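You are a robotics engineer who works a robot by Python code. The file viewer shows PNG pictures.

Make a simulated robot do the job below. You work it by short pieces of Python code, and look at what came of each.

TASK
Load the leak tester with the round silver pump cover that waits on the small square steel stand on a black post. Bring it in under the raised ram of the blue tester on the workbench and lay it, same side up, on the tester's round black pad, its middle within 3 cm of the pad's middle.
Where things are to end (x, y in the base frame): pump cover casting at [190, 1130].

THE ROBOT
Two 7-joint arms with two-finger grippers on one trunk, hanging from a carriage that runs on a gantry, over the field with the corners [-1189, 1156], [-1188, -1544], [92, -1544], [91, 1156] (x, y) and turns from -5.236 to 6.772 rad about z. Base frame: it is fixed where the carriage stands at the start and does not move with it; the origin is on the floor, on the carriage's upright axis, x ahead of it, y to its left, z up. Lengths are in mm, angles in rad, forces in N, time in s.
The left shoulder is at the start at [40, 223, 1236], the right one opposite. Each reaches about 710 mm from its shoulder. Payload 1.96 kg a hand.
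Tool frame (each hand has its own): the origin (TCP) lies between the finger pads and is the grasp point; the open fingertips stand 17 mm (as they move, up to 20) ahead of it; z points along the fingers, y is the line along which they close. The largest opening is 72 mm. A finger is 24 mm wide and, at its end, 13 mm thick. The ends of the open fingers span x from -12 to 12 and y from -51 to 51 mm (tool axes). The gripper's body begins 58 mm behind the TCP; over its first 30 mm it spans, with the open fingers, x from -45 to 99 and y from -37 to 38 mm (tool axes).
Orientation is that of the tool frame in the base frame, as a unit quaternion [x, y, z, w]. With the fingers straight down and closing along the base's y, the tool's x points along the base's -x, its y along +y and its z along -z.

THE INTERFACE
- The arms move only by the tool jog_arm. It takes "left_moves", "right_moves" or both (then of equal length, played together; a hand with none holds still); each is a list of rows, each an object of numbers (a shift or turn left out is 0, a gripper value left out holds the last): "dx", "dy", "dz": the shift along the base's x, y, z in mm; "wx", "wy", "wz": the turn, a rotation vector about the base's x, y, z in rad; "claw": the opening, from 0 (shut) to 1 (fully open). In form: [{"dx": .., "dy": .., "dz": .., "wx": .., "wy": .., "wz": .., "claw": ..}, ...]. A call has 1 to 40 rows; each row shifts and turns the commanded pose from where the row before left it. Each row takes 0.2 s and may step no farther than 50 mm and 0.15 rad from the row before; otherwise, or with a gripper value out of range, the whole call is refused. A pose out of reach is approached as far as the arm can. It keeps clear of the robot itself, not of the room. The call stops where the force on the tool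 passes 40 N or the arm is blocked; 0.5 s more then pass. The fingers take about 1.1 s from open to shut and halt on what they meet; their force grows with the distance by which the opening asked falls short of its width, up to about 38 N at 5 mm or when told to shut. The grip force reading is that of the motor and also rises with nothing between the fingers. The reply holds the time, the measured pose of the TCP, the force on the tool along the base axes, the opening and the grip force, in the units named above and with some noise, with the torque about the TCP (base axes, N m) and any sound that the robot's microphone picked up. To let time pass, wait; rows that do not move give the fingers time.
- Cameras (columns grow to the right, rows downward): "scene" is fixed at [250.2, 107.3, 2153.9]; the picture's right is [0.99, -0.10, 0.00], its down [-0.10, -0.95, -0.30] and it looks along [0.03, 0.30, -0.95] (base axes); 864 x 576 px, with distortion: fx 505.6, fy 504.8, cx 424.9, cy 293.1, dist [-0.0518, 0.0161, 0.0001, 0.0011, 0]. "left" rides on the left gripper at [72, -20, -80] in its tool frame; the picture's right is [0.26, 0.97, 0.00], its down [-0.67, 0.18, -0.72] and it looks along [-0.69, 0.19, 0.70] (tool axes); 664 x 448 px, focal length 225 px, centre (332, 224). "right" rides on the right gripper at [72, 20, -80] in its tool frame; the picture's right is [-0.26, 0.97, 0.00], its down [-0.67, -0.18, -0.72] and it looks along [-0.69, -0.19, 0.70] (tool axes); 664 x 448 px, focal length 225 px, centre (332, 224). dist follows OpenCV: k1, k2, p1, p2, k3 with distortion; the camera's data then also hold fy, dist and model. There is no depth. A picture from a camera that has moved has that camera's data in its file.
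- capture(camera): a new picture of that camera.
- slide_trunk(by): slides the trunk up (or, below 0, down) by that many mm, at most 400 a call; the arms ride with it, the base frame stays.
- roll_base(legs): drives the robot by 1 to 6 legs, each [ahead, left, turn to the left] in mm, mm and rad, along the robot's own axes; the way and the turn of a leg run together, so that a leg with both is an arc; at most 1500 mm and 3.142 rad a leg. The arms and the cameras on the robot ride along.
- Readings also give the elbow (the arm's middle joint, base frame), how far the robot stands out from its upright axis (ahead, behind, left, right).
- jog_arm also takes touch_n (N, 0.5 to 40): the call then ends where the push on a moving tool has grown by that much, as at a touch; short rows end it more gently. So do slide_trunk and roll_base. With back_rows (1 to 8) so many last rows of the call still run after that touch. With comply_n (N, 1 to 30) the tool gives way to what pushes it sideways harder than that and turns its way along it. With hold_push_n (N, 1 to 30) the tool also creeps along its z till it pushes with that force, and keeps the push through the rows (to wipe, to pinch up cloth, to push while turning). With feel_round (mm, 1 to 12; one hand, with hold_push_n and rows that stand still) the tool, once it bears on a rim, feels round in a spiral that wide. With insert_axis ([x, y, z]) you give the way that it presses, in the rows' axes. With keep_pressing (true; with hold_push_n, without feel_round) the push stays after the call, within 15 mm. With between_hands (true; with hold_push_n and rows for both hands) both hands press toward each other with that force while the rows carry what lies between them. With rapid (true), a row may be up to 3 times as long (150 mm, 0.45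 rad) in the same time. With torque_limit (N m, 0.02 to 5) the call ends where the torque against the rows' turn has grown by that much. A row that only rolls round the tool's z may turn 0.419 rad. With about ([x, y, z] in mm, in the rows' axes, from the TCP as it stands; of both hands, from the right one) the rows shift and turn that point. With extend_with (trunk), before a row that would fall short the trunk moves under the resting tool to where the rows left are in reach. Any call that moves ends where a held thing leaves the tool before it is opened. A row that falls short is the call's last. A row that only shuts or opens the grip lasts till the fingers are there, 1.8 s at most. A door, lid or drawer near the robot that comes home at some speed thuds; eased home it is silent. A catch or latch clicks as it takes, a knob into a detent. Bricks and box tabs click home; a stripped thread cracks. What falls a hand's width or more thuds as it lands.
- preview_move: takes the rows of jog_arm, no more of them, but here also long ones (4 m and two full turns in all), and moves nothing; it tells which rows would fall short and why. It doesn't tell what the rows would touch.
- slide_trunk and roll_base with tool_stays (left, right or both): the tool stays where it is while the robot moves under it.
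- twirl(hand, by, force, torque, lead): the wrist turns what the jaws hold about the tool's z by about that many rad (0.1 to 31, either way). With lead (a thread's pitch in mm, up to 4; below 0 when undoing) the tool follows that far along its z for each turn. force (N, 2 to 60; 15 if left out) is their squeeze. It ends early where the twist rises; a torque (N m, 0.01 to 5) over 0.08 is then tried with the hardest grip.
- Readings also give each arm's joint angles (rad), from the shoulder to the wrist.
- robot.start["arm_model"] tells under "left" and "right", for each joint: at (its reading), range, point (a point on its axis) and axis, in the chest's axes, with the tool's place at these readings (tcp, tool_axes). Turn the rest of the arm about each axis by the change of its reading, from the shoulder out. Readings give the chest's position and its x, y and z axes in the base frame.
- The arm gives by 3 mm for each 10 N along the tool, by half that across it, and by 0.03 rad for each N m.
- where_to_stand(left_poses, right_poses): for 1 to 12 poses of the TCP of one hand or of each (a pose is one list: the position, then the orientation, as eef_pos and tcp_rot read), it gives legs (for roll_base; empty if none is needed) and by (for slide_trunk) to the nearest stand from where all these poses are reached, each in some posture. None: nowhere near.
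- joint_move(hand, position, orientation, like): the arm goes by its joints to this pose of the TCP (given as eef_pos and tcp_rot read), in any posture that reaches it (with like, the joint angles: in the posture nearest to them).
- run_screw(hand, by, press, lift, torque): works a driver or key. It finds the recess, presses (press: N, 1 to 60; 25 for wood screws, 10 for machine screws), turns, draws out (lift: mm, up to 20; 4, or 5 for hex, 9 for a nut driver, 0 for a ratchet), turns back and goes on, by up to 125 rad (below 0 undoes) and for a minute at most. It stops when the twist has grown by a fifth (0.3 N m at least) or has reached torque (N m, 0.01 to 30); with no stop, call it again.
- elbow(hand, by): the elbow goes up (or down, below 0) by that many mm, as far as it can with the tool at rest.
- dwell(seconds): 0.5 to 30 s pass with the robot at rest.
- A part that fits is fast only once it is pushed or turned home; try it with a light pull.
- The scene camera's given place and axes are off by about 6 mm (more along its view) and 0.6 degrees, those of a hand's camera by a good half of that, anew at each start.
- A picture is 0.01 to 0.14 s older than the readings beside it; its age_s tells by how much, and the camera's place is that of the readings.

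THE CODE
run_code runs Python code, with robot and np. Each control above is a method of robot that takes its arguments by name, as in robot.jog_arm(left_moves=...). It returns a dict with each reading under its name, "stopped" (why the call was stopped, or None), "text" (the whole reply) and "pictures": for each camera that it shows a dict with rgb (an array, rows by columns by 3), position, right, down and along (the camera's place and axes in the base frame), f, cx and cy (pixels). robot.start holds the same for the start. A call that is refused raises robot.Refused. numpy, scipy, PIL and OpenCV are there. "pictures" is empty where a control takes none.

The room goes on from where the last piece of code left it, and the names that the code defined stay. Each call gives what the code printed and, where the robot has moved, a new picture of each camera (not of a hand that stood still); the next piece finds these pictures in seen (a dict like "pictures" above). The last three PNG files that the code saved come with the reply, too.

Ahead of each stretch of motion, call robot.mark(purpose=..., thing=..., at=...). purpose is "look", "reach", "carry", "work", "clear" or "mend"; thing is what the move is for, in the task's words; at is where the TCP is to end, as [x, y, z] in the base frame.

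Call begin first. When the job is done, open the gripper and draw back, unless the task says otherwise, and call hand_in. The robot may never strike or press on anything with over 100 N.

Request:
begin()

```text
The code runs in /workdir/runs/start0.
time: 0.0
left_eef_pos: [400.2, 273.9, 1211.8]
left_tcp_rot: [0.001, 1.0, 0.0, 0.0]
left_contact_force: [0.9, -0.5, -1.0]
left_torque: [-0.01, 0.03, -0.02]
left_gripper_width: 72.0
left_grip_force: 0.0
left_joint angles: [2.838, 0.023, -0.164, 1.705, -0.066, -1.133, -0.103]
left_elbow: [143.5, 230.3, 1475.5]
right_eef_pos: [362.1, -62.0, 1142.5]
right_tcp_rot: [0.0, 1.0, 0.0, -0.001]
right_contact_force: [-0.2, -0.6, 0.4]
right_torque: [0.0, -0.01, -0.04]
right_gripper_width: 71.9
right_grip_force: 0.0
right_joint angles: [2.609, 0.035, 0.752, 1.805, 0.599, -0.857, 0.192]
right_elbow: [188.5, -216.1, 1448.5]
trunk travel left (down, up): [-559.0, 281.0]
robot x, y, heading: [-0.3, -2.1, 0.001]
stands out: [445.0, 94.0, 325.0, 287.0]
chest position: [-0.8, -0.9, 1235.7]
chest axes: [[1.0, 0.0, 0.0], [0.0, 1.0, 0.0], [0.0, 0.0, 1.0]]
at 0 s; pictures: scene, right, left
```

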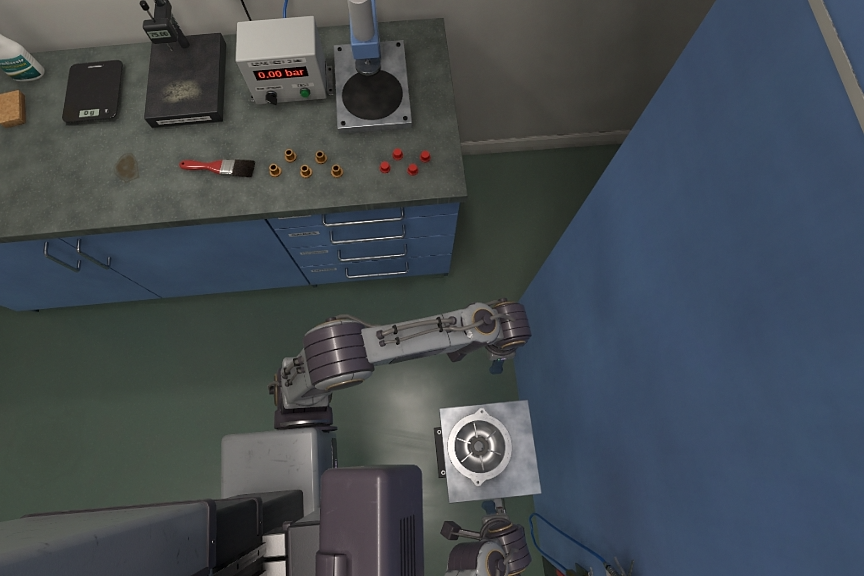

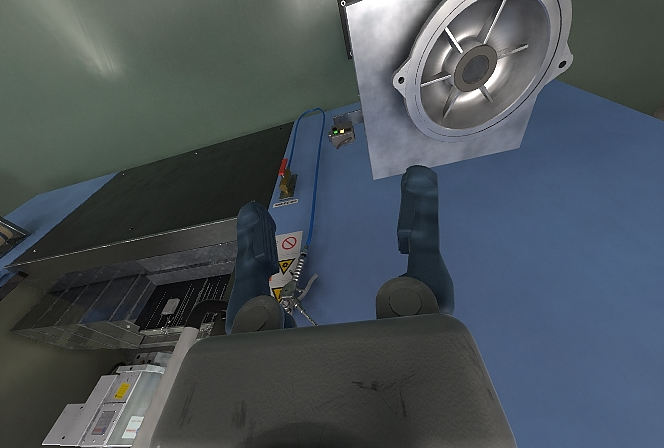

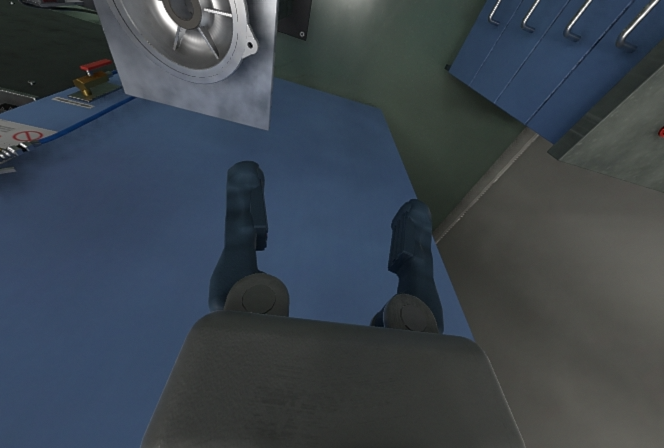

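```python
from PIL import Image
import cv2, pprint
S=robot.start
print(S.keys())
for k,p in S['pictures'].items():
    print(k,{a:b for a,b in p.items() if a!='rgb'})
pprint.pprint(S['arm_model'])
def crop(p,box,s,name):
    im=Image.fromarray(p['rgb']).crop(box); im=im.resize((im.width*s,im.height*s),Image.BICUBIC); im.save(name)
crop(S['pictures']['scene'],(420,385,560,515),7,'a.png')
crop(S['pictures']['scene'],(300,0,470,190),6,'b.png')
crop(S['pictures']['right'],(340,0,600,190),4,'c.png')
```

```text
dict_keys(['stopped', 'text', 'time', 'left_eef_pos', 'left_tcp_rot', 'left_contact_force', 'left_torque', 'left_gripper_width', 'left_grip_force', 'left_joint angles', 'left_elbow', 'right_eef_pos', 'right_tcp_rot', 'right_contact_force', 'right_torque', 'right_gripper_width', 'right_grip_force', 'right_joint angles', 'right_elbow', 'trunk travel left (down, up)', 'robot x, y, heading', 'stands out', 'chest position', 'chest axes', 'pictures', 'arm_model'])
scene {'position': array([ 250.2,  107.3, 2153.9]), 'right': array([ 0.9948, -0.1019,  0.    ]), 'down': array([-0.0972, -0.9494, -0.2987]), 'along': array([ 0.0304,  0.2972, -0.9543]), 'f': 505.6, 'cx': 424.9, 'cy': 293.1, 'fy': 504.8, 'dist': array([-0.0518,  0.0161,  0.0001,  0.0011,  0.    ]), 'model': 'radial', 'age_s': 0.091}
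right {'position': array([ 289.7,  -41. , 1222.4]), 'right': array([ 0.2617,  0.9651, -0.0012]), 'down': array([ 0.6747, -0.1821,  0.7153]), 'along': array([ 0.6902, -0.188 , -0.6988]), 'f': 225.4, 'cx': 332.0, 'cy': 224.0, 'age_s': 0.048}
left {'position': array([ 327.9,  253.6, 1292.1]), 'right': array([-2.625e-01,  9.649e-01, -4.000e-04]), 'down': array([0.6739, 0.1836, 0.7156]), 'along': array([ 0.6906,  0.1876, -0.6985]), 'f': 225.4, 'cx': 332.0, 'cy': 224.0, 'age_s': 0.023}
{'left': {'at': [2.83756,
                 0.02199,
                 -0.16336,
                 1.70536,
                 -0.0658,
                 -1.13202,
                 -0.10297],
          'axis': [[0.0, -1.0, 0.0],
                   [-0.9542, 0.0, 0.2993],
                   [-0.2992, -0.022, -0.9539],
                   [-0.1617, 0.9864, 0.0279],
                   [0.4226, 0.0436, 0.9052],
                   [0.1027, -0.9947, 0.0],
                   [0.0, 0.0, 1.0]],
          'point': [[40.0, 157.9, 0.0],
                    [40.0, 222.7, 0.0],
                    [63.4, 224.4, 74.6],
                    [144.1, 232.9, 240.3],
                    [337.7, 266.4, 178.9],
                    [400.2, 272.9, 149.5],
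                    [400.2, 272.9, 94.5]],
          'range': [[-1.15192, 2.96706],
                    [-0.40143, 2.56563],
                    [-2.56563, 2.56563],
                    [0.03491, 2.51327],
                    [-1.46608, 1.46608],
                    [-2.00713, 2.00713],
                    [-3.00197, 3.00197]],
          'slides': [False, False, False, False, False, False, False],
          'tcp': [400.2, 272.9, -23.5],
          'tool_axes': [[-1.0, 0.0001, 0.0],
                        [0.0001, 1.0, 0.0],
                        [0.0, 0.0, -1.0]]},
 'right': {'at': [2.60909,
                  0.03403,
                  0.75259,
                  1.80502,
                  0.59812,
                  -0.85696,
                  0.19216],
           'axis': [[0.0, -1.0, 0.0],
                    [0.8615, 0.0, -0.5077],
                    [0.5074, -0.0341, 0.861],
                    [-0.5763, 0.7295, 0.3685],
                    [-0.6422, -0.1253, -0.7562],
                    [0.1917, -0.9815, -0.0001],
                    [0.0006, 0.0002, -1.0]],
           'point': [[40.0, -157.9, 0.0],
                     [40.0, -222.7, 0.0],
                     [79.7, -225.3, 67.3],
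                     [190.0, -212.6, 214.7],
                     [310.9, -71.9, 125.4],
                     [362.5, -61.9, 79.9],
                     [362.5, -61.9, 24.9]],
           'range': [[-1.15192, 2.96706],
                     [-0.40143, 2.56563],
                     [-2.56563, 2.56563],
                     [0.03491, 2.51327],
                     [-1.46608, 1.46608],
                     [-2.00713, 2.00713],
                     [-3.00197, 3.00197]],
           'slides': [False, False, False, False, False, False, False],
           'tcp': [362.6, -61.8, -93.1],
           'tool_axes': [[-1.0, -0.0007, -0.0006],
                         [-0.0007, 1.0, 0.0002],
                         [0.0006, 0.0002, -1.0]]}}
at 0 s; pictures: a.png, b.png, c.png
```

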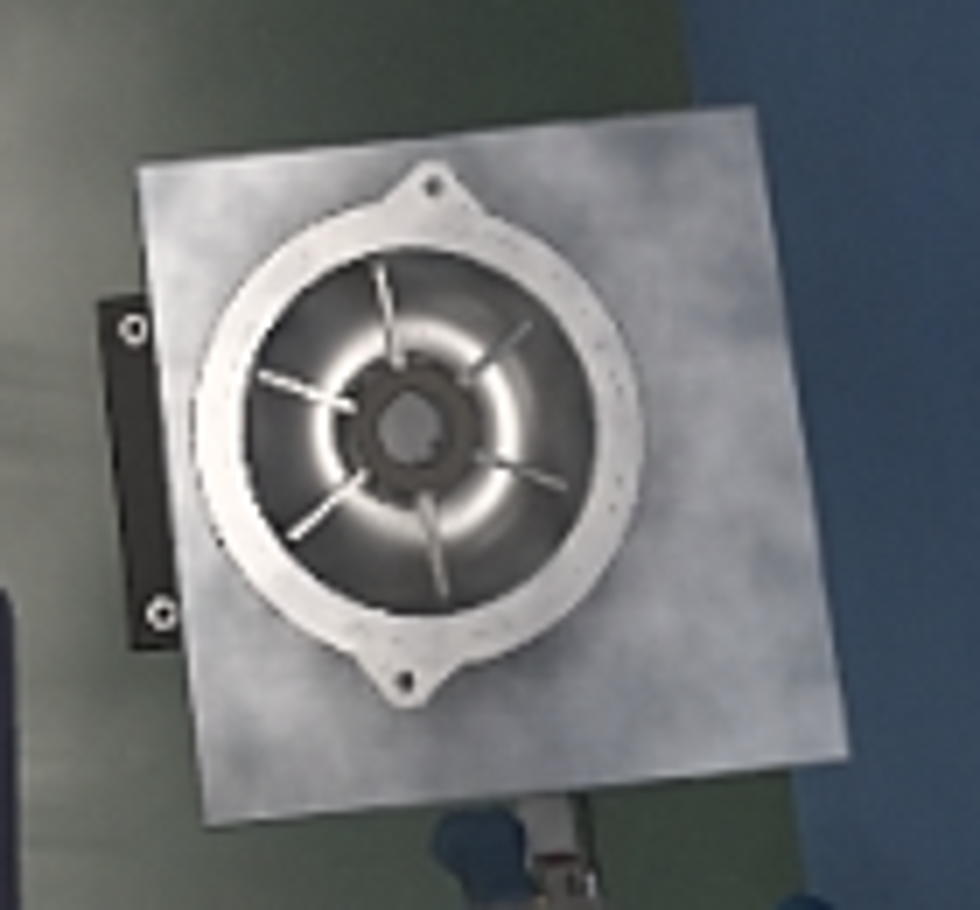

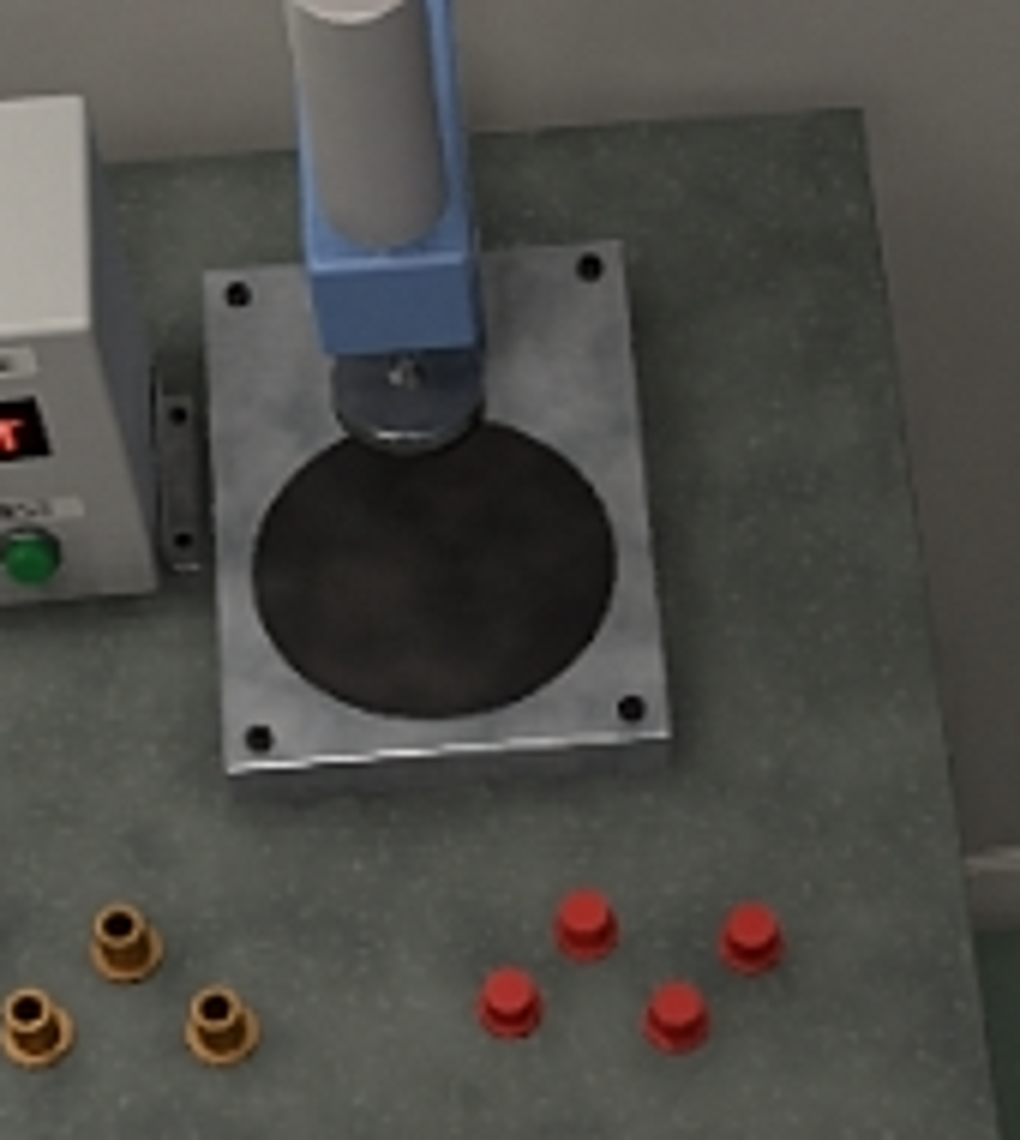

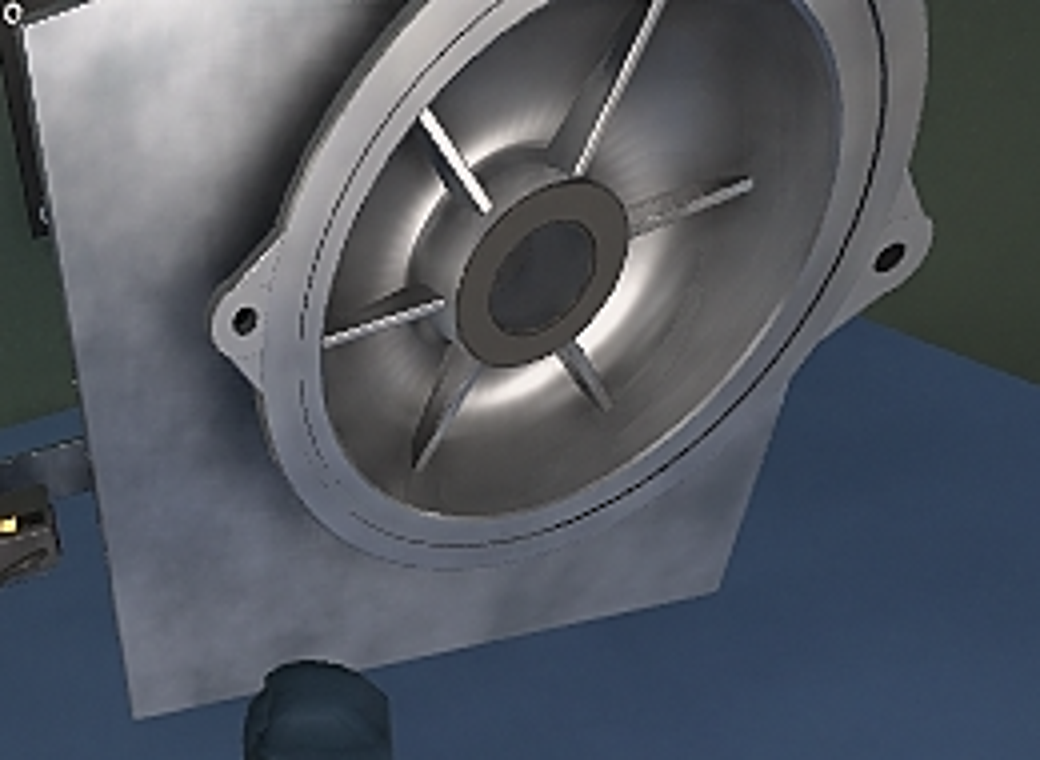

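```python
P0=S['pictures']
def ray(p,u,v):
    if 'dist' in p:
        K=np.array([[p['f'],0,p['cx']],[0,p['fy'],p['cy']],[0,0,1]])
        x,y=cv2.undistortPoints(np.array([[[u,v]]],float),K,np.array(p['dist']))[0,0]
    else:
        x,y=(u-p['cx'])/p['f'],(v-p['cy'])/p['f']
    d=p['along']+x*p['right']+y*p['down']
    return np.array(p['position'],float),d/np.linalg.norm(d)
def proj(p,X):
    X=np.atleast_2d(X).astype(float)-p['position']
    c=np.stack([X@p['right'],X@p['down'],X@p['along']],1)
    if 'dist' in p:
        K=np.array([[p['f'],0,p['cx']],[0,p['fy'],p['cy']],[0,0,1]])
        return cv2.projectPoints(c,np.zeros(3),np.zeros(3),K,np.array(p['dist']))[0][:,0]
    return np.stack([c[:,0]/c[:,2]*p['f']+p['cx'],c[:,1]/c[:,2]*p['f']+p['cy']],1)
def tri(obs):
    A=np.zeros((3,3));b=np.zeros(3);R=[]
    for p,u,v in obs:
        o,d=ray(p,u,v);M=np.eye(3)-np.outer(d,d);A+=M;b+=M@o;R.append((o,M))
    X=np.linalg.solve(A,b)
    return X.round(1),[round(float(np.linalg.norm(M@(X-o))),1) for o,M in R]
def atz(p,u,v,z):
    o,d=ray(p,u,v);return (o+d*(z-o[2])/d[2]).round(1)
crop(P0['left'],(90,0,330,150),5,'a.png')
sc,r,l=P0['scene'],P0['right'],P0['left']
def c2(box,s,u,v): return box[0]+u/s-0.5, box[1]+v/s-0.5
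A=lambda u,v:(sc,)+c2((420,385),7,u,v)
C=lambda u,v:(r,)+c2((340,0),4,u,v)
print('ear +y',tri([A(433,186),C(889,257),(l,250,45)]))
print('ear -y',tri([A(405,681),C(245,320)]))
print('corner +x+y',tri([A(755,104),C(719,591),(l,269,129)]))
print('corner +x-y',tri([A(849,758),C(134,718),(l,125,94)]))
print('corner -x-y',tri([A(205,826),C(26,28)]))
print('boss',tri([A(410,428),C(542,275)]))
```

```text
ear +y (array([395.1, 174. , 947.2]), [9.1, 5.3, 4.6])
ear -y (array([369. ,  20.7, 927.1]), [8.2, 8.2])
corner +x+y (array([515.9, 193.7, 900.8]), [8.3, 6.5, 2.5])
corner +x-y (array([511.6, -23.3, 909.8]), [9.3, 9.0, 3.0])
corner -x-y (array([302.1, -25.8, 785.8]), [5.0, 5.0])
boss (array([382.1, 101.9, 918.7]), [7.4, 7.4])
at 0 s; pictures: a.png
```

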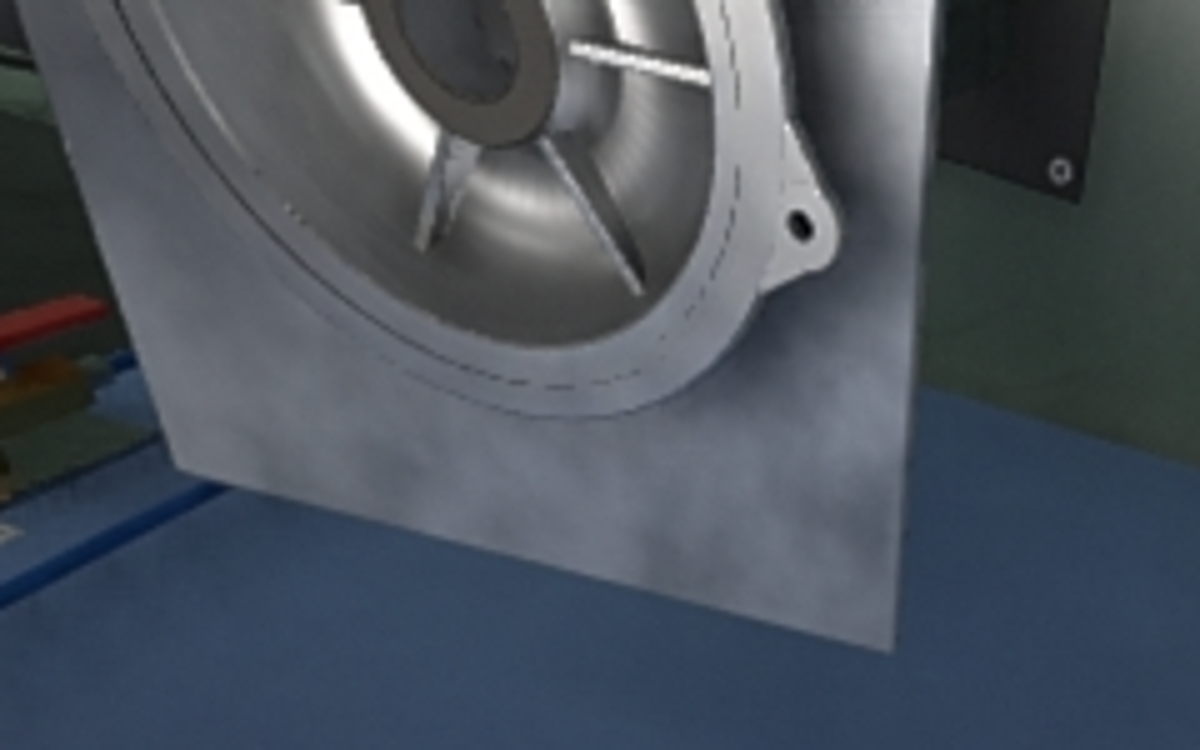

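```python
L=lambda u,v:(l,)+c2((90,0),5,u,v)
print('ear +y',tri([C(889,257),L(799,226)]))
print('corner +x+y',tri([C(719,591),L(893,652)]))
print('corner +x-y',tri([C(134,718),L(177,468)]))
for z in (900,905,940,945,950):
    print(z,'R',atz(*C(889,257),z),atz(*C(245,320),z),'S',atz(*A(433,186),z),atz(*A(405,681),z),'L',atz(*L(799,226),z))
for z in (890,900,910):
    print(z,[atz(*A(*q),z)[:2] for q in [(755,104),(849,758),(205,826),(139,168)]])
    print(z,[atz(*C(*q),z)[:2] for q in [(719,591),(134,718),(26,28)]])
    print(z,[atz(*L(*q),z)[:2] for q in [(893,652),(177,468)]])
B=lambda u,v:(sc,)+c2((300,0),6,u,v)
for z in (850,880,900,920,940,960):
    print(z,'pad',atz(*B(435,566),z),[atz(*B(*q),z)[:2] for q in [(253,570),(617,560),(440,719),(228,770),(670,736),(621,241),(206,272)]])
```

```text
ear +y (array([396.9, 168.7, 948.5]), [1.0, 1.0])
corner +x+y (array([519.3, 189.4, 900.6]), [1.4, 1.4])
corner +x-y (array([519.9, -31.5, 899. ]), [1.2, 1.2])
900 R [417.  205.8 900. ] [383.7  21.1 900. ] S [395.8 184.7 900. ] [364.9  24.  900. ] L [405.5 156.9 900. ]
905 R [415. 202. 905.] [382.2  20.2 905. ] S [395.3 184.4 905. ] [364.5  24.3 905. ] L [404.5 158.2 905. ]
940 R [401.2 175.2 940. ] [372.   13.4 940. ] S [391.2 182.2 940. ] [361.3  26.7 940. ] L [397.6 166.8 940. ]
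945 R [399.2 171.4 945. ] [370.6  12.5 945. ] S [390.6 181.9 945. ] [360.8  27.  945. ] L [396.6 168.  945. ]
950 R [397.3 167.5 950. ] [369.1  11.5 950. ] S [390.  181.6 950. ] [360.3  27.3 950. ] L [395.6 169.3 950. ]
890 [array([513.7, 201.6]), array([511.1, -17. ]), array([293.5, -15.4]), array([295.4, 202.1])]
890 [array([528.6, 197.1]), array([527.8, -31.6]), array([303. , -29.6])]
890 [array([522.9, 188. ]), array([523. , -37.3])]
900 [array([511.6, 200.8]), array([509., -16.]), array([293.1, -14.5]), array([295.1, 201.3])]
900 [array([521.4, 189.9]), array([520.7, -31.8]), array([302.6, -29.9])]
900 [array([518.1, 189.7]), array([518.2, -30. ])]
910 [array([509.6, 200.1]), array([506.9, -15. ]), array([292.8, -13.5]), array([294.7, 200.6])]
910 [array([514.2, 182.8]), array([513.5, -32.1]), array([302.2, -30.3])]
910 [array([513.2, 191.3]), array([513.3, -22.8])]
850 pad [ 193.9 1178.1  850. ] [array([  99.6, 1185.9]), array([ 288.2, 1171.8]), array([ 190.1, 1083.3]), array([  81.2, 1064.3]), array([ 305.6, 1060.8]), array([ 308.5, 1382. ]), array([  83.2, 1385.3])]
880 pad [ 195.2 1153.5  880. ] [array([ 103. , 1161.1]), array([ 287.3, 1147.3]), array([ 191.5, 1060.9]), array([  85.1, 1042.3]), array([ 304.3, 1038.8]), array([ 307.2, 1352.7]), array([  87.1, 1355.9])]
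900 pad [ 196.1 1137.   900. ] [array([ 105.4, 1144.6]), array([ 286.8, 1131. ]), array([ 192.4, 1045.9]), array([  87.7, 1027.6]), array([ 303.4, 1024.2]), array([ 306.3, 1333.1]), array([  89.6, 1336.3])]
920 pad [ 196.9 1120.6  920. ] [array([ 107.7, 1128. ]), array([ 286.2, 1114.7]), array([ 193.3, 1030.9]), array([  90.3, 1012.9]), array([ 302.6, 1009.6]), array([ 305.4, 1313.6]), array([  92.2, 1316.7])]
940 pad [ 197.8 1104.2  940. ] [array([ 110. , 1111.5]), array([ 285.6, 1098.4]), array([ 194.3, 1016. ]), array([ 92.8, 998.2]), array([301.7, 995. ]), array([ 304.5, 1294. ]), array([  94.7, 1297.1])]
960 pad [ 198.6 1087.8  960. ] [array([ 112.3, 1094.9]), array([ 285., 1082.]), array([ 195.2, 1001. ]), array([ 95.4, 983.6]), array([300.9, 980.3]), array([ 303.6, 1274.5]), array([  97.3, 1277.5])]
at 0 s; pictures: none, as the robot has not moved
```

```python
def avg(cam,n=6):
    ps=[robot.capture(camera=cam)['pictures'][cam] for _ in range(n)]
    p=dict(ps[0]); p['rgb']=np.mean([q['rgb'].astype(float) for q in ps],0).round().astype(np.uint8)
    for k in ('position','right','down','along'): p[k]=np.mean([q[k] for q in ps],0)
    return p
sc,r,l=avg('scene'),avg('right'),avg('left')
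for p in (r,l): print({a:b for a,b in p.items() if a!='rgb'})
crop(r,(380,0,590,160),7,'a.png')
crop(l,(90,0,290,110),7,'b.png')
crop(sc,(325,0,425,140),9,'c.png')
```

```text
{'position': array([ 289.7,  -41. , 1222.4]), 'right': array([ 0.2617,  0.9651, -0.0012]), 'down': array([ 0.6747, -0.1821,  0.7153]), 'along': array([ 0.6902, -0.188 , -0.6988]), 'f': 225.4, 'cx': 332.0, 'cy': 224.0, 'age_s': 0.048}
{'position': array([ 327.9,  253.6, 1292.1]), 'right': array([-2.625e-01,  9.649e-01, -4.000e-04]), 'down': array([0.6739, 0.1836, 0.7156]), 'along': array([ 0.6906,  0.1876, -0.6985]), 'f': 225.4, 'cx': 332.0, 'cy': 224.0, 'age_s': 0.023}
at 0 s; pictures: a.png, b.png, c.png
```

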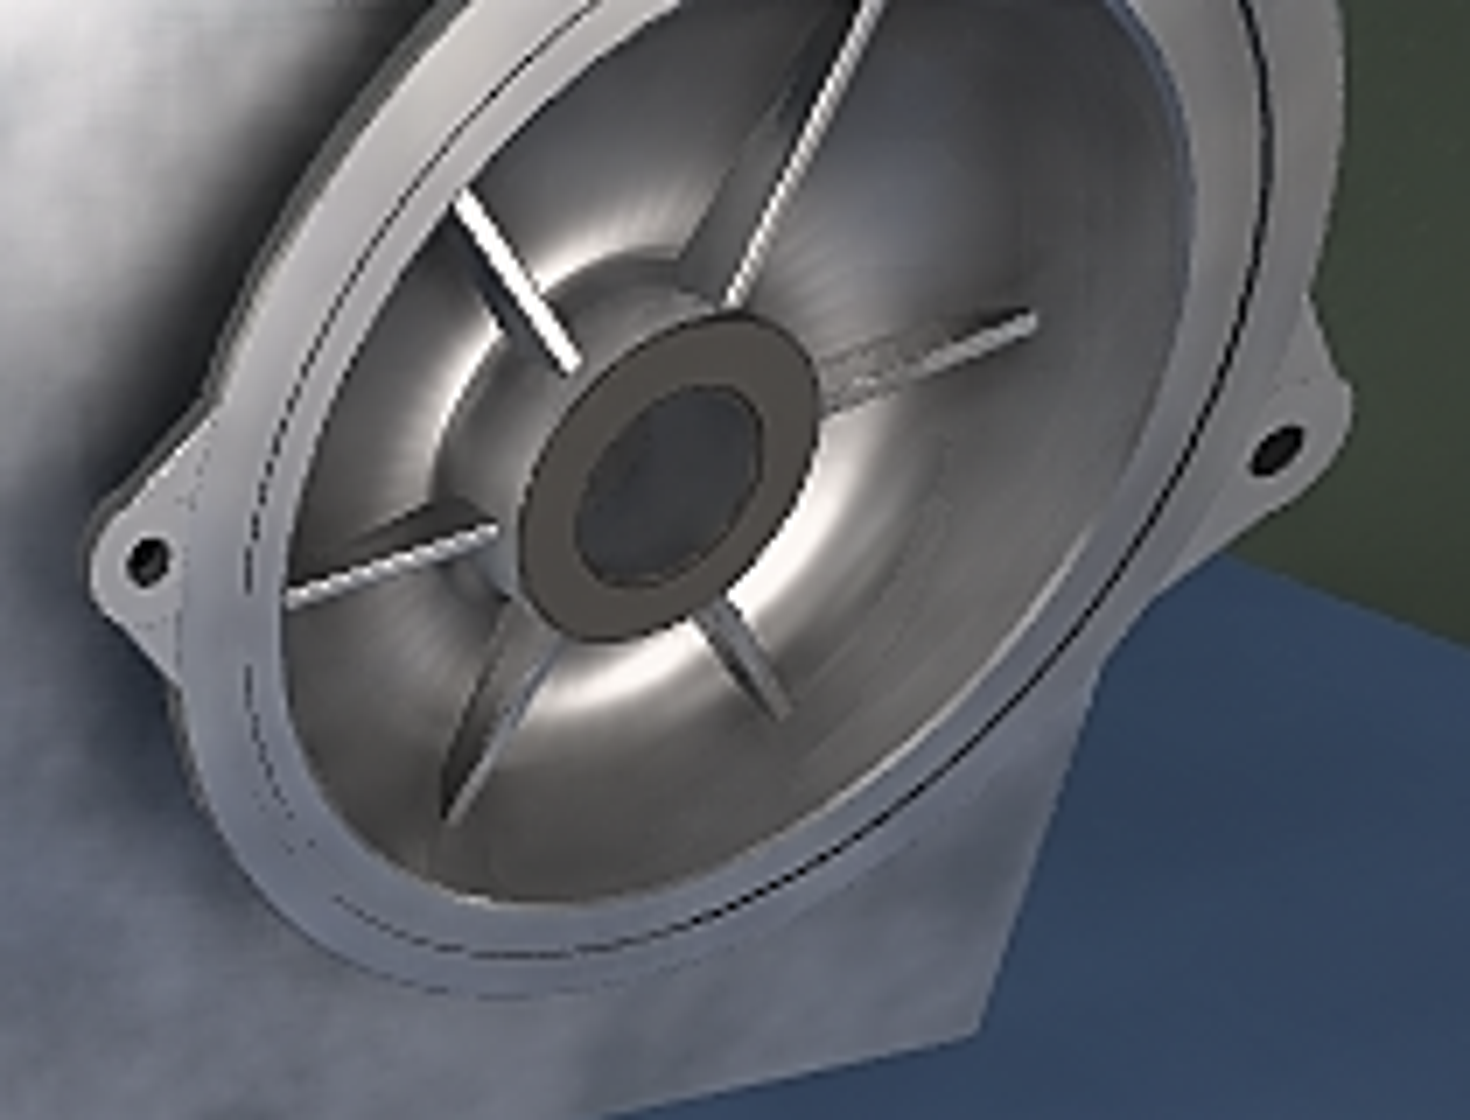

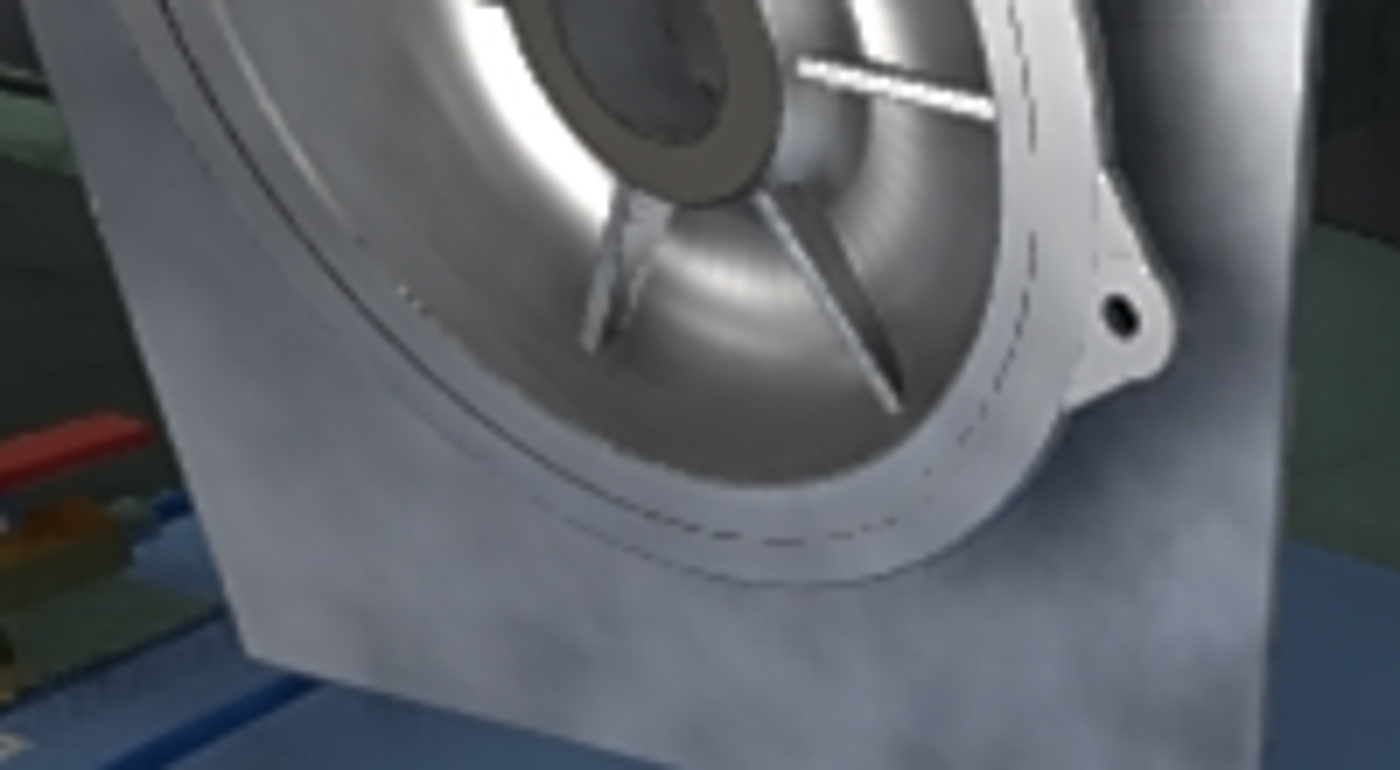

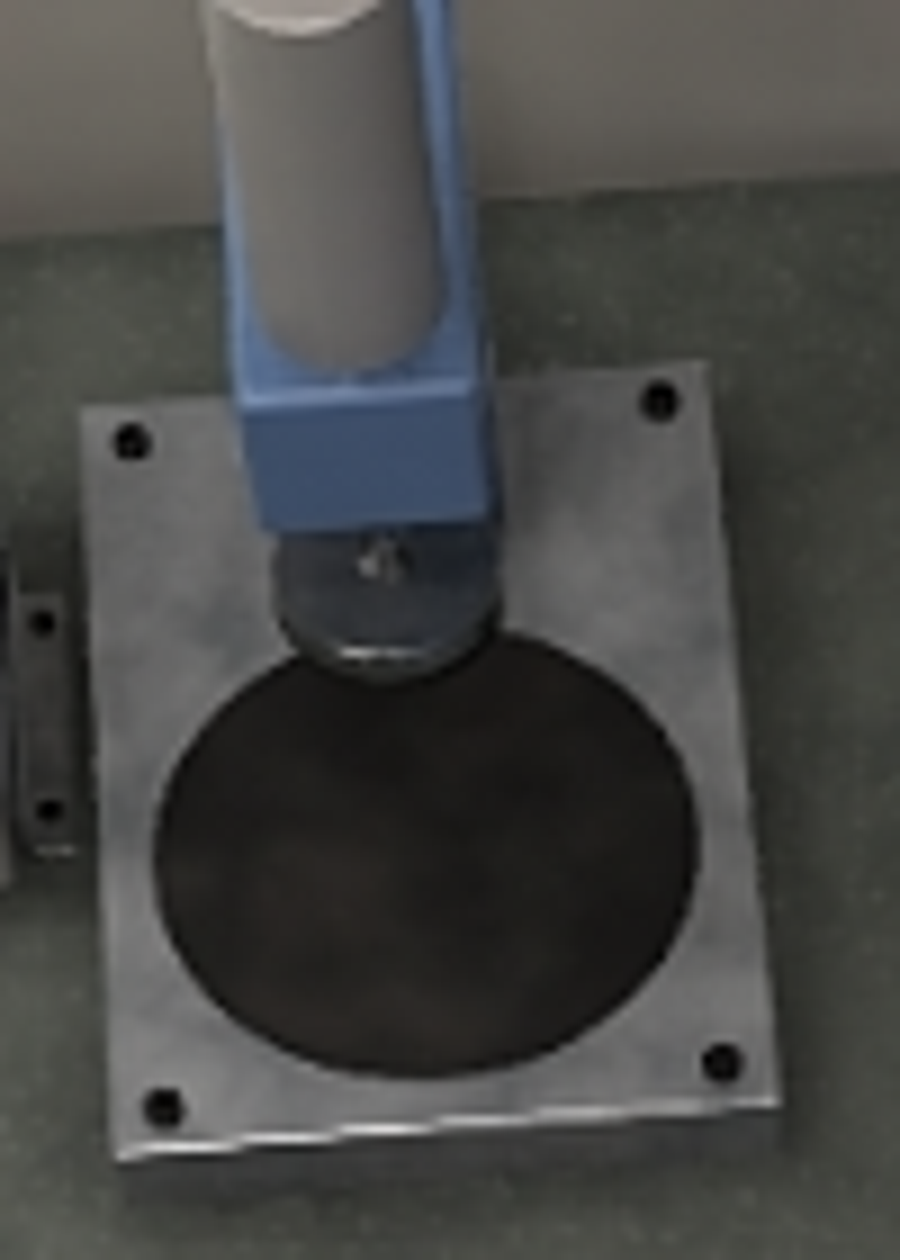

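```python
from scipy.optimize import least_squares
from scipy.spatial.transform import Rotation as Rot
Ra=lambda u,v:(r,)+c2((380,0),7,u,v)
La=lambda u,v:(l,)+c2((90,0),7,u,v)
Sa=lambda u,v:(sc,)+c2((325,0),9,u,v)
def az(p,u,v,z):
    o,d=ray(p,u,v);return o+d*(z-o[2])/d[2]
def fitc(obs,x0):
    f=lambda x:[np.linalg.norm(az(*o,x[2])[:2]-x[:2])-x[3] for o in obs]
    s=least_squares(f,x0);return s.x.round(1),np.abs(s.fun).max().round(1)
inner=[Ra(*q) for q in [(680,2),(460,192),(335,385),(283,600),(320,790),(540,908),(800,828),(1000,665),(1150,430),(1196,220),(1120,5)]]+[La(*q) for q in [(975,0),(1002,180),(960,380),(770,490),(600,440),(450,325),(300,170),(205,10)]]
print('inner',fitc(inner,[383,90,948,56]))
outer=[Ra(*q) for q in [(468,2),(300,240),(195,760),(300,935),(510,998),(800,910),(1100,670),(1330,200),(1343,50)]]+[La(*q) for q in [(1070,0),(1020,480),(810,587),(600,530),(400,400),(200,160)]]
print('outer',fitc(outer,[383,90,948,70]))
groove=[Ra(*q) for q in [(598,2),(400,205),(290,400),(248,580),(290,845),(530,957),(800,870),(1050,670),(1200,430),(1268,170),(1245,5)]]+[La(*q) for q in [(1015,5),(1033,240),(965,440),(790,542),(600,490),(400,345),(250,160),(162,5)]]
print('groove',fitc(groove,[383,90,948,63]))
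boss=[Ra(*q) for q in [(730,308),(820,400),(760,560),(610,642),(520,540),(580,390)]]+[La(*q) for q in [(765,5),(782,110),(700,205),(600,155),(510,10)]]
print('boss',fitc(boss,[383,90,930,20]))
print('ear',tri([Ra(1277,450),La(1122,316)]))
print('rib outer',tri([Ra(1035,320),La(897,410)]),'rib outer2',tri([Ra(785,715),La(590,350)]),'rib in',tri([Ra(730,305),La(800,68)]))
# scene calibration
W=np.array([[519.5,189.6,900],[519.7,-30.8,900],[300,-30.5,900],[300,189.5,900],[396.9,168.7,948.5],[369.5,11.8,948.5]])
U=np.array([A(*q)[1:] for q in [(755,104),(849,758),(205,826),(139,168),(433,186),(405,681)]])
def adj(p,x):
    q=dict(p);Rm=Rot.from_rotvec(x[:3]).as_matrix()
    for k in ('right','down','along'): q[k]=Rm@p[k]
    q['position']=p['position']+x[3:6];return q
s=least_squares(lambda x:np.r_[(proj(adj(sc,x),W)-U).ravel()/0.6,x[:3]/0.008,x[3:]/5],np.zeros(6))
print(s.x,s.fun.round(1))
sc2=adj(sc,s.x)
Sb=lambda u,v:(sc2,)+c2((325,0),9,u,v)
for z in (860,880,890,900,920):
    pts=[az(*Sb(*q),z) for q in [(153,860),(200,990),(300,1060),(430,1080),(580,1035),(670,940),(699,830),(650,710),(520,635),(290,665),(200,740)]]
    f=least_squares(lambda x:[np.linalg.norm(p[:2]-x[:2])-x[2] for p in pts],[190,1130,90]).x
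    print(z,f.round(1),[atz(*Sb(*q),z)[:2] for q in [(117,1157),(779,1102),(708,362),(81,407)]])
for nm,q in [('ram top centre',(386,566)),('ram front',(390,655)),('ram front low',(390,682)),('head low L',(260,533)),('head low R',(487,518)),('head top L',(242,408)),('head top R',(475,390)),('cyl top',(295,30))]:
    o,d=ray(*Sb(*q));print(nm,[(o+d*(y-o[1])/d[1]).round(0) for y in (1130,1100,1095)])
```

```text
inner (array([382.8,  91.1, 948.2,  59.1]), np.float64(3.2))
outer (array([383.1,  90.9, 948.4,  74.4]), np.float64(2.3))
groove (array([383.4,  91. , 950. ,  65.6]), np.float64(2.4))
boss (array([383. ,  91.4, 935.1,  20.8]), np.float64(1.7))
ear (array([396.9, 169.1, 948.2]), [1.1, 1.1])
rib outer (array([396.3, 133.8, 948. ]), [22.9, 22.9]) rib outer2 (array([412. ,  94.9, 973.9]), [5.5, 5.5]) rib in (array([375.8, 107.1, 911.6]), [6.7, 6.7])
[-9.20009205e-03 -4.60836244e-03  6.35888792e-03  6.99082242e-01
 -3.05152875e+00  8.79492391e+00] [-0.1 -0.8  0.8  0.4 -0.5  0.5 -1.  -1.3 -0.1  0.2  1.   0.8 -1.2 -0.6
  0.8  0.1 -0.6  1.8]
860 [ 194.2 1153.7   93.8] [array([  83.2, 1039.6]), array([ 305.6, 1039.9]), array([ 307.2, 1354.9]), array([  82.6, 1356.6])]
880 [ 195.  1137.6   92.4] [array([  85.8, 1025.3]), array([ 304.8, 1025.6]), array([ 306.3, 1335.7]), array([  85.2, 1337.4])]
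890 [ 195.5 1129.5   91.6] [array([  87.1, 1018.1]), array([ 304.3, 1018.4]), array([ 305.9, 1326.1]), array([  86.5, 1327.7])]
900 [ 195.9 1121.4   90.9] [array([  88.4, 1010.9]), array([ 303.9, 1011.2]), array([ 305.4, 1316.5]), array([  87.7, 1318.1])]
920 [ 196.8 1105.3   89.5] [array([ 90.9, 996.6]), array([303.1, 996.8]), array([ 304.6, 1297.3]), array([  90.3, 1298.9])]
ram top centre [array([ 195., 1130., 1022.]), array([ 197., 1100., 1055.]), array([ 197., 1095., 1061.])]
ram front [array([ 192., 1130.,  983.]), array([ 194., 1100., 1017.]), array([ 194., 1095., 1023.])]
ram front low [array([ 191., 1130.,  970.]), array([ 193., 1100., 1005.]), array([ 193., 1095., 1011.])]
head low L [array([ 158., 1130., 1040.]), array([ 161., 1100., 1073.]), array([ 162., 1095., 1078.])]
head low R [array([ 228., 1130., 1038.]), array([ 228., 1100., 1071.]), array([ 228., 1095., 1077.])]
head top L [array([ 160., 1130., 1090.]), array([ 162., 1100., 1122.]), array([ 163., 1095., 1127.])]
head top R [array([ 228., 1130., 1090.]), array([ 229., 1100., 1122.]), array([ 229., 1095., 1127.])]
cyl top [array([ 191., 1130., 1222.]), array([ 193., 1100., 1250.]), array([ 193., 1095., 1254.])]
at 0 s; pictures: none, as the robot has not moved
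```

```python
crop(l,(195,145,455,345),5,'a.png')
crop(r,(209,145,469,345),5,'b.png')
for nm,q,z in [('bench FR',(467,196),860),('bench FL',(0,239),860),('red',(385,168),865),('red',(398,155),865),('red',(413,170),865),('red',(426,157),865),('brass',(336,173),862),('brass',(320,159),862),('box FR',(326,98),860),('box FL',(252,104),860),('machine',(521,300),0),('machine',(517,395),0)]:
    print(nm,atz(sc2,*q,z))
def toolR(az_,tilt,side):
    # az_: heading of the fingers; tilt from straight down; side=+1: camera on the left
    h=np.array([np.cos(az_),np.sin(az_),0]);z=h*np.sin(tilt)+np.array([0,0,-np.cos(tilt)])
    x=side*np.array([-h[1],h[0],0]);y=np.cross(z,x)
    return Rot.from_matrix(np.stack([x,y,z],1))
def rows_from(poses,p0,R0):
    out=[]
    for p,R,c in poses:
        d=np.array(p)-p0;w=(R*R0.inv()).as_rotvec()
        row=dict(dx=d[0],dy=d[1],dz=d[2],wx=w[0],wy=w[1],wz=w[2]);row={k:float(v) for k,v in row.items()}
        if c is not None: row['claw']=float(c)
        out.append(row);p0=np.array(p);R0=R
    return out
def path(p0,R0,ctrl,R1,n,c0=None,c1=None):
    pts=[np.array(p0,float)]+[np.array(c,float) for c in ctrl];w=(R1*R0.inv()).as_rotvec();out=[]
    for i in range(1,n+1):
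        t=i/n;s=0.5*t+0.5*(3*t*t-2*t**3)
        q=list(pts)
        while len(q)>1:q=[a*(1-s)+b*s for a,b in zip(q,q[1:])]
        out.append((q[0],Rot.from_rotvec(w*s)*R0,None if c1 is None else c0+(c1-c0)*s))
    return out
p0=np.array(S['left_eef_pos']);R0=Rot.from_quat(S['left_tcp_rot'])
for side in (1,-1):
    R1=toolR(0,np.radians(45),side)
    ps=path(p0,R0,[[260,91,985]],R1,16)+path([260,91,985],R1,[[316,91,942]],R1,3)
    print(side,robot.preview_move(left_moves=rows_from(ps,p0,R0))['text'])
```

```text
bench FR [443.7 776.  860. ]
bench FL [-901.7  773.1  860. ]
red [216.2 886.  865. ]
red [257.3 925.8 865. ]
red [296.8 871.7 865. ]
red [338.6 911.4 865. ]
brass [ 72.9 885.  862. ]
brass [ 27.8 936.4 862. ]
box FR [  52.1 1152.2  860. ]
box FL [-176.4 1153.7  860. ]
machine [749.2 684.2   0. ]
machine [669.9 270.9   0. ]
1 left hand would fall short: row 10, 11, 12, 13, 14, 15, 16 (row 10: joint 4 at its end (1 is at the shoulder); short by 18.0 mm and 0.105 rad; another posture of the arm reaches the last pose; with extend_with the robot looks for a place from which the rows are in reach)
-1 left hand would fall short: row 9, 10, 11, 12, 13, 14, 15, 16 (row 9: joint 1, 4 at its end (1 is at the shoulder); short by 17.0 mm and 0.087 rad; another posture of the arm reaches the last pose; with extend_with the robot looks for a place from which the rows are in reach)
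at 0 s; pictures: scene, a.png, b.png
```

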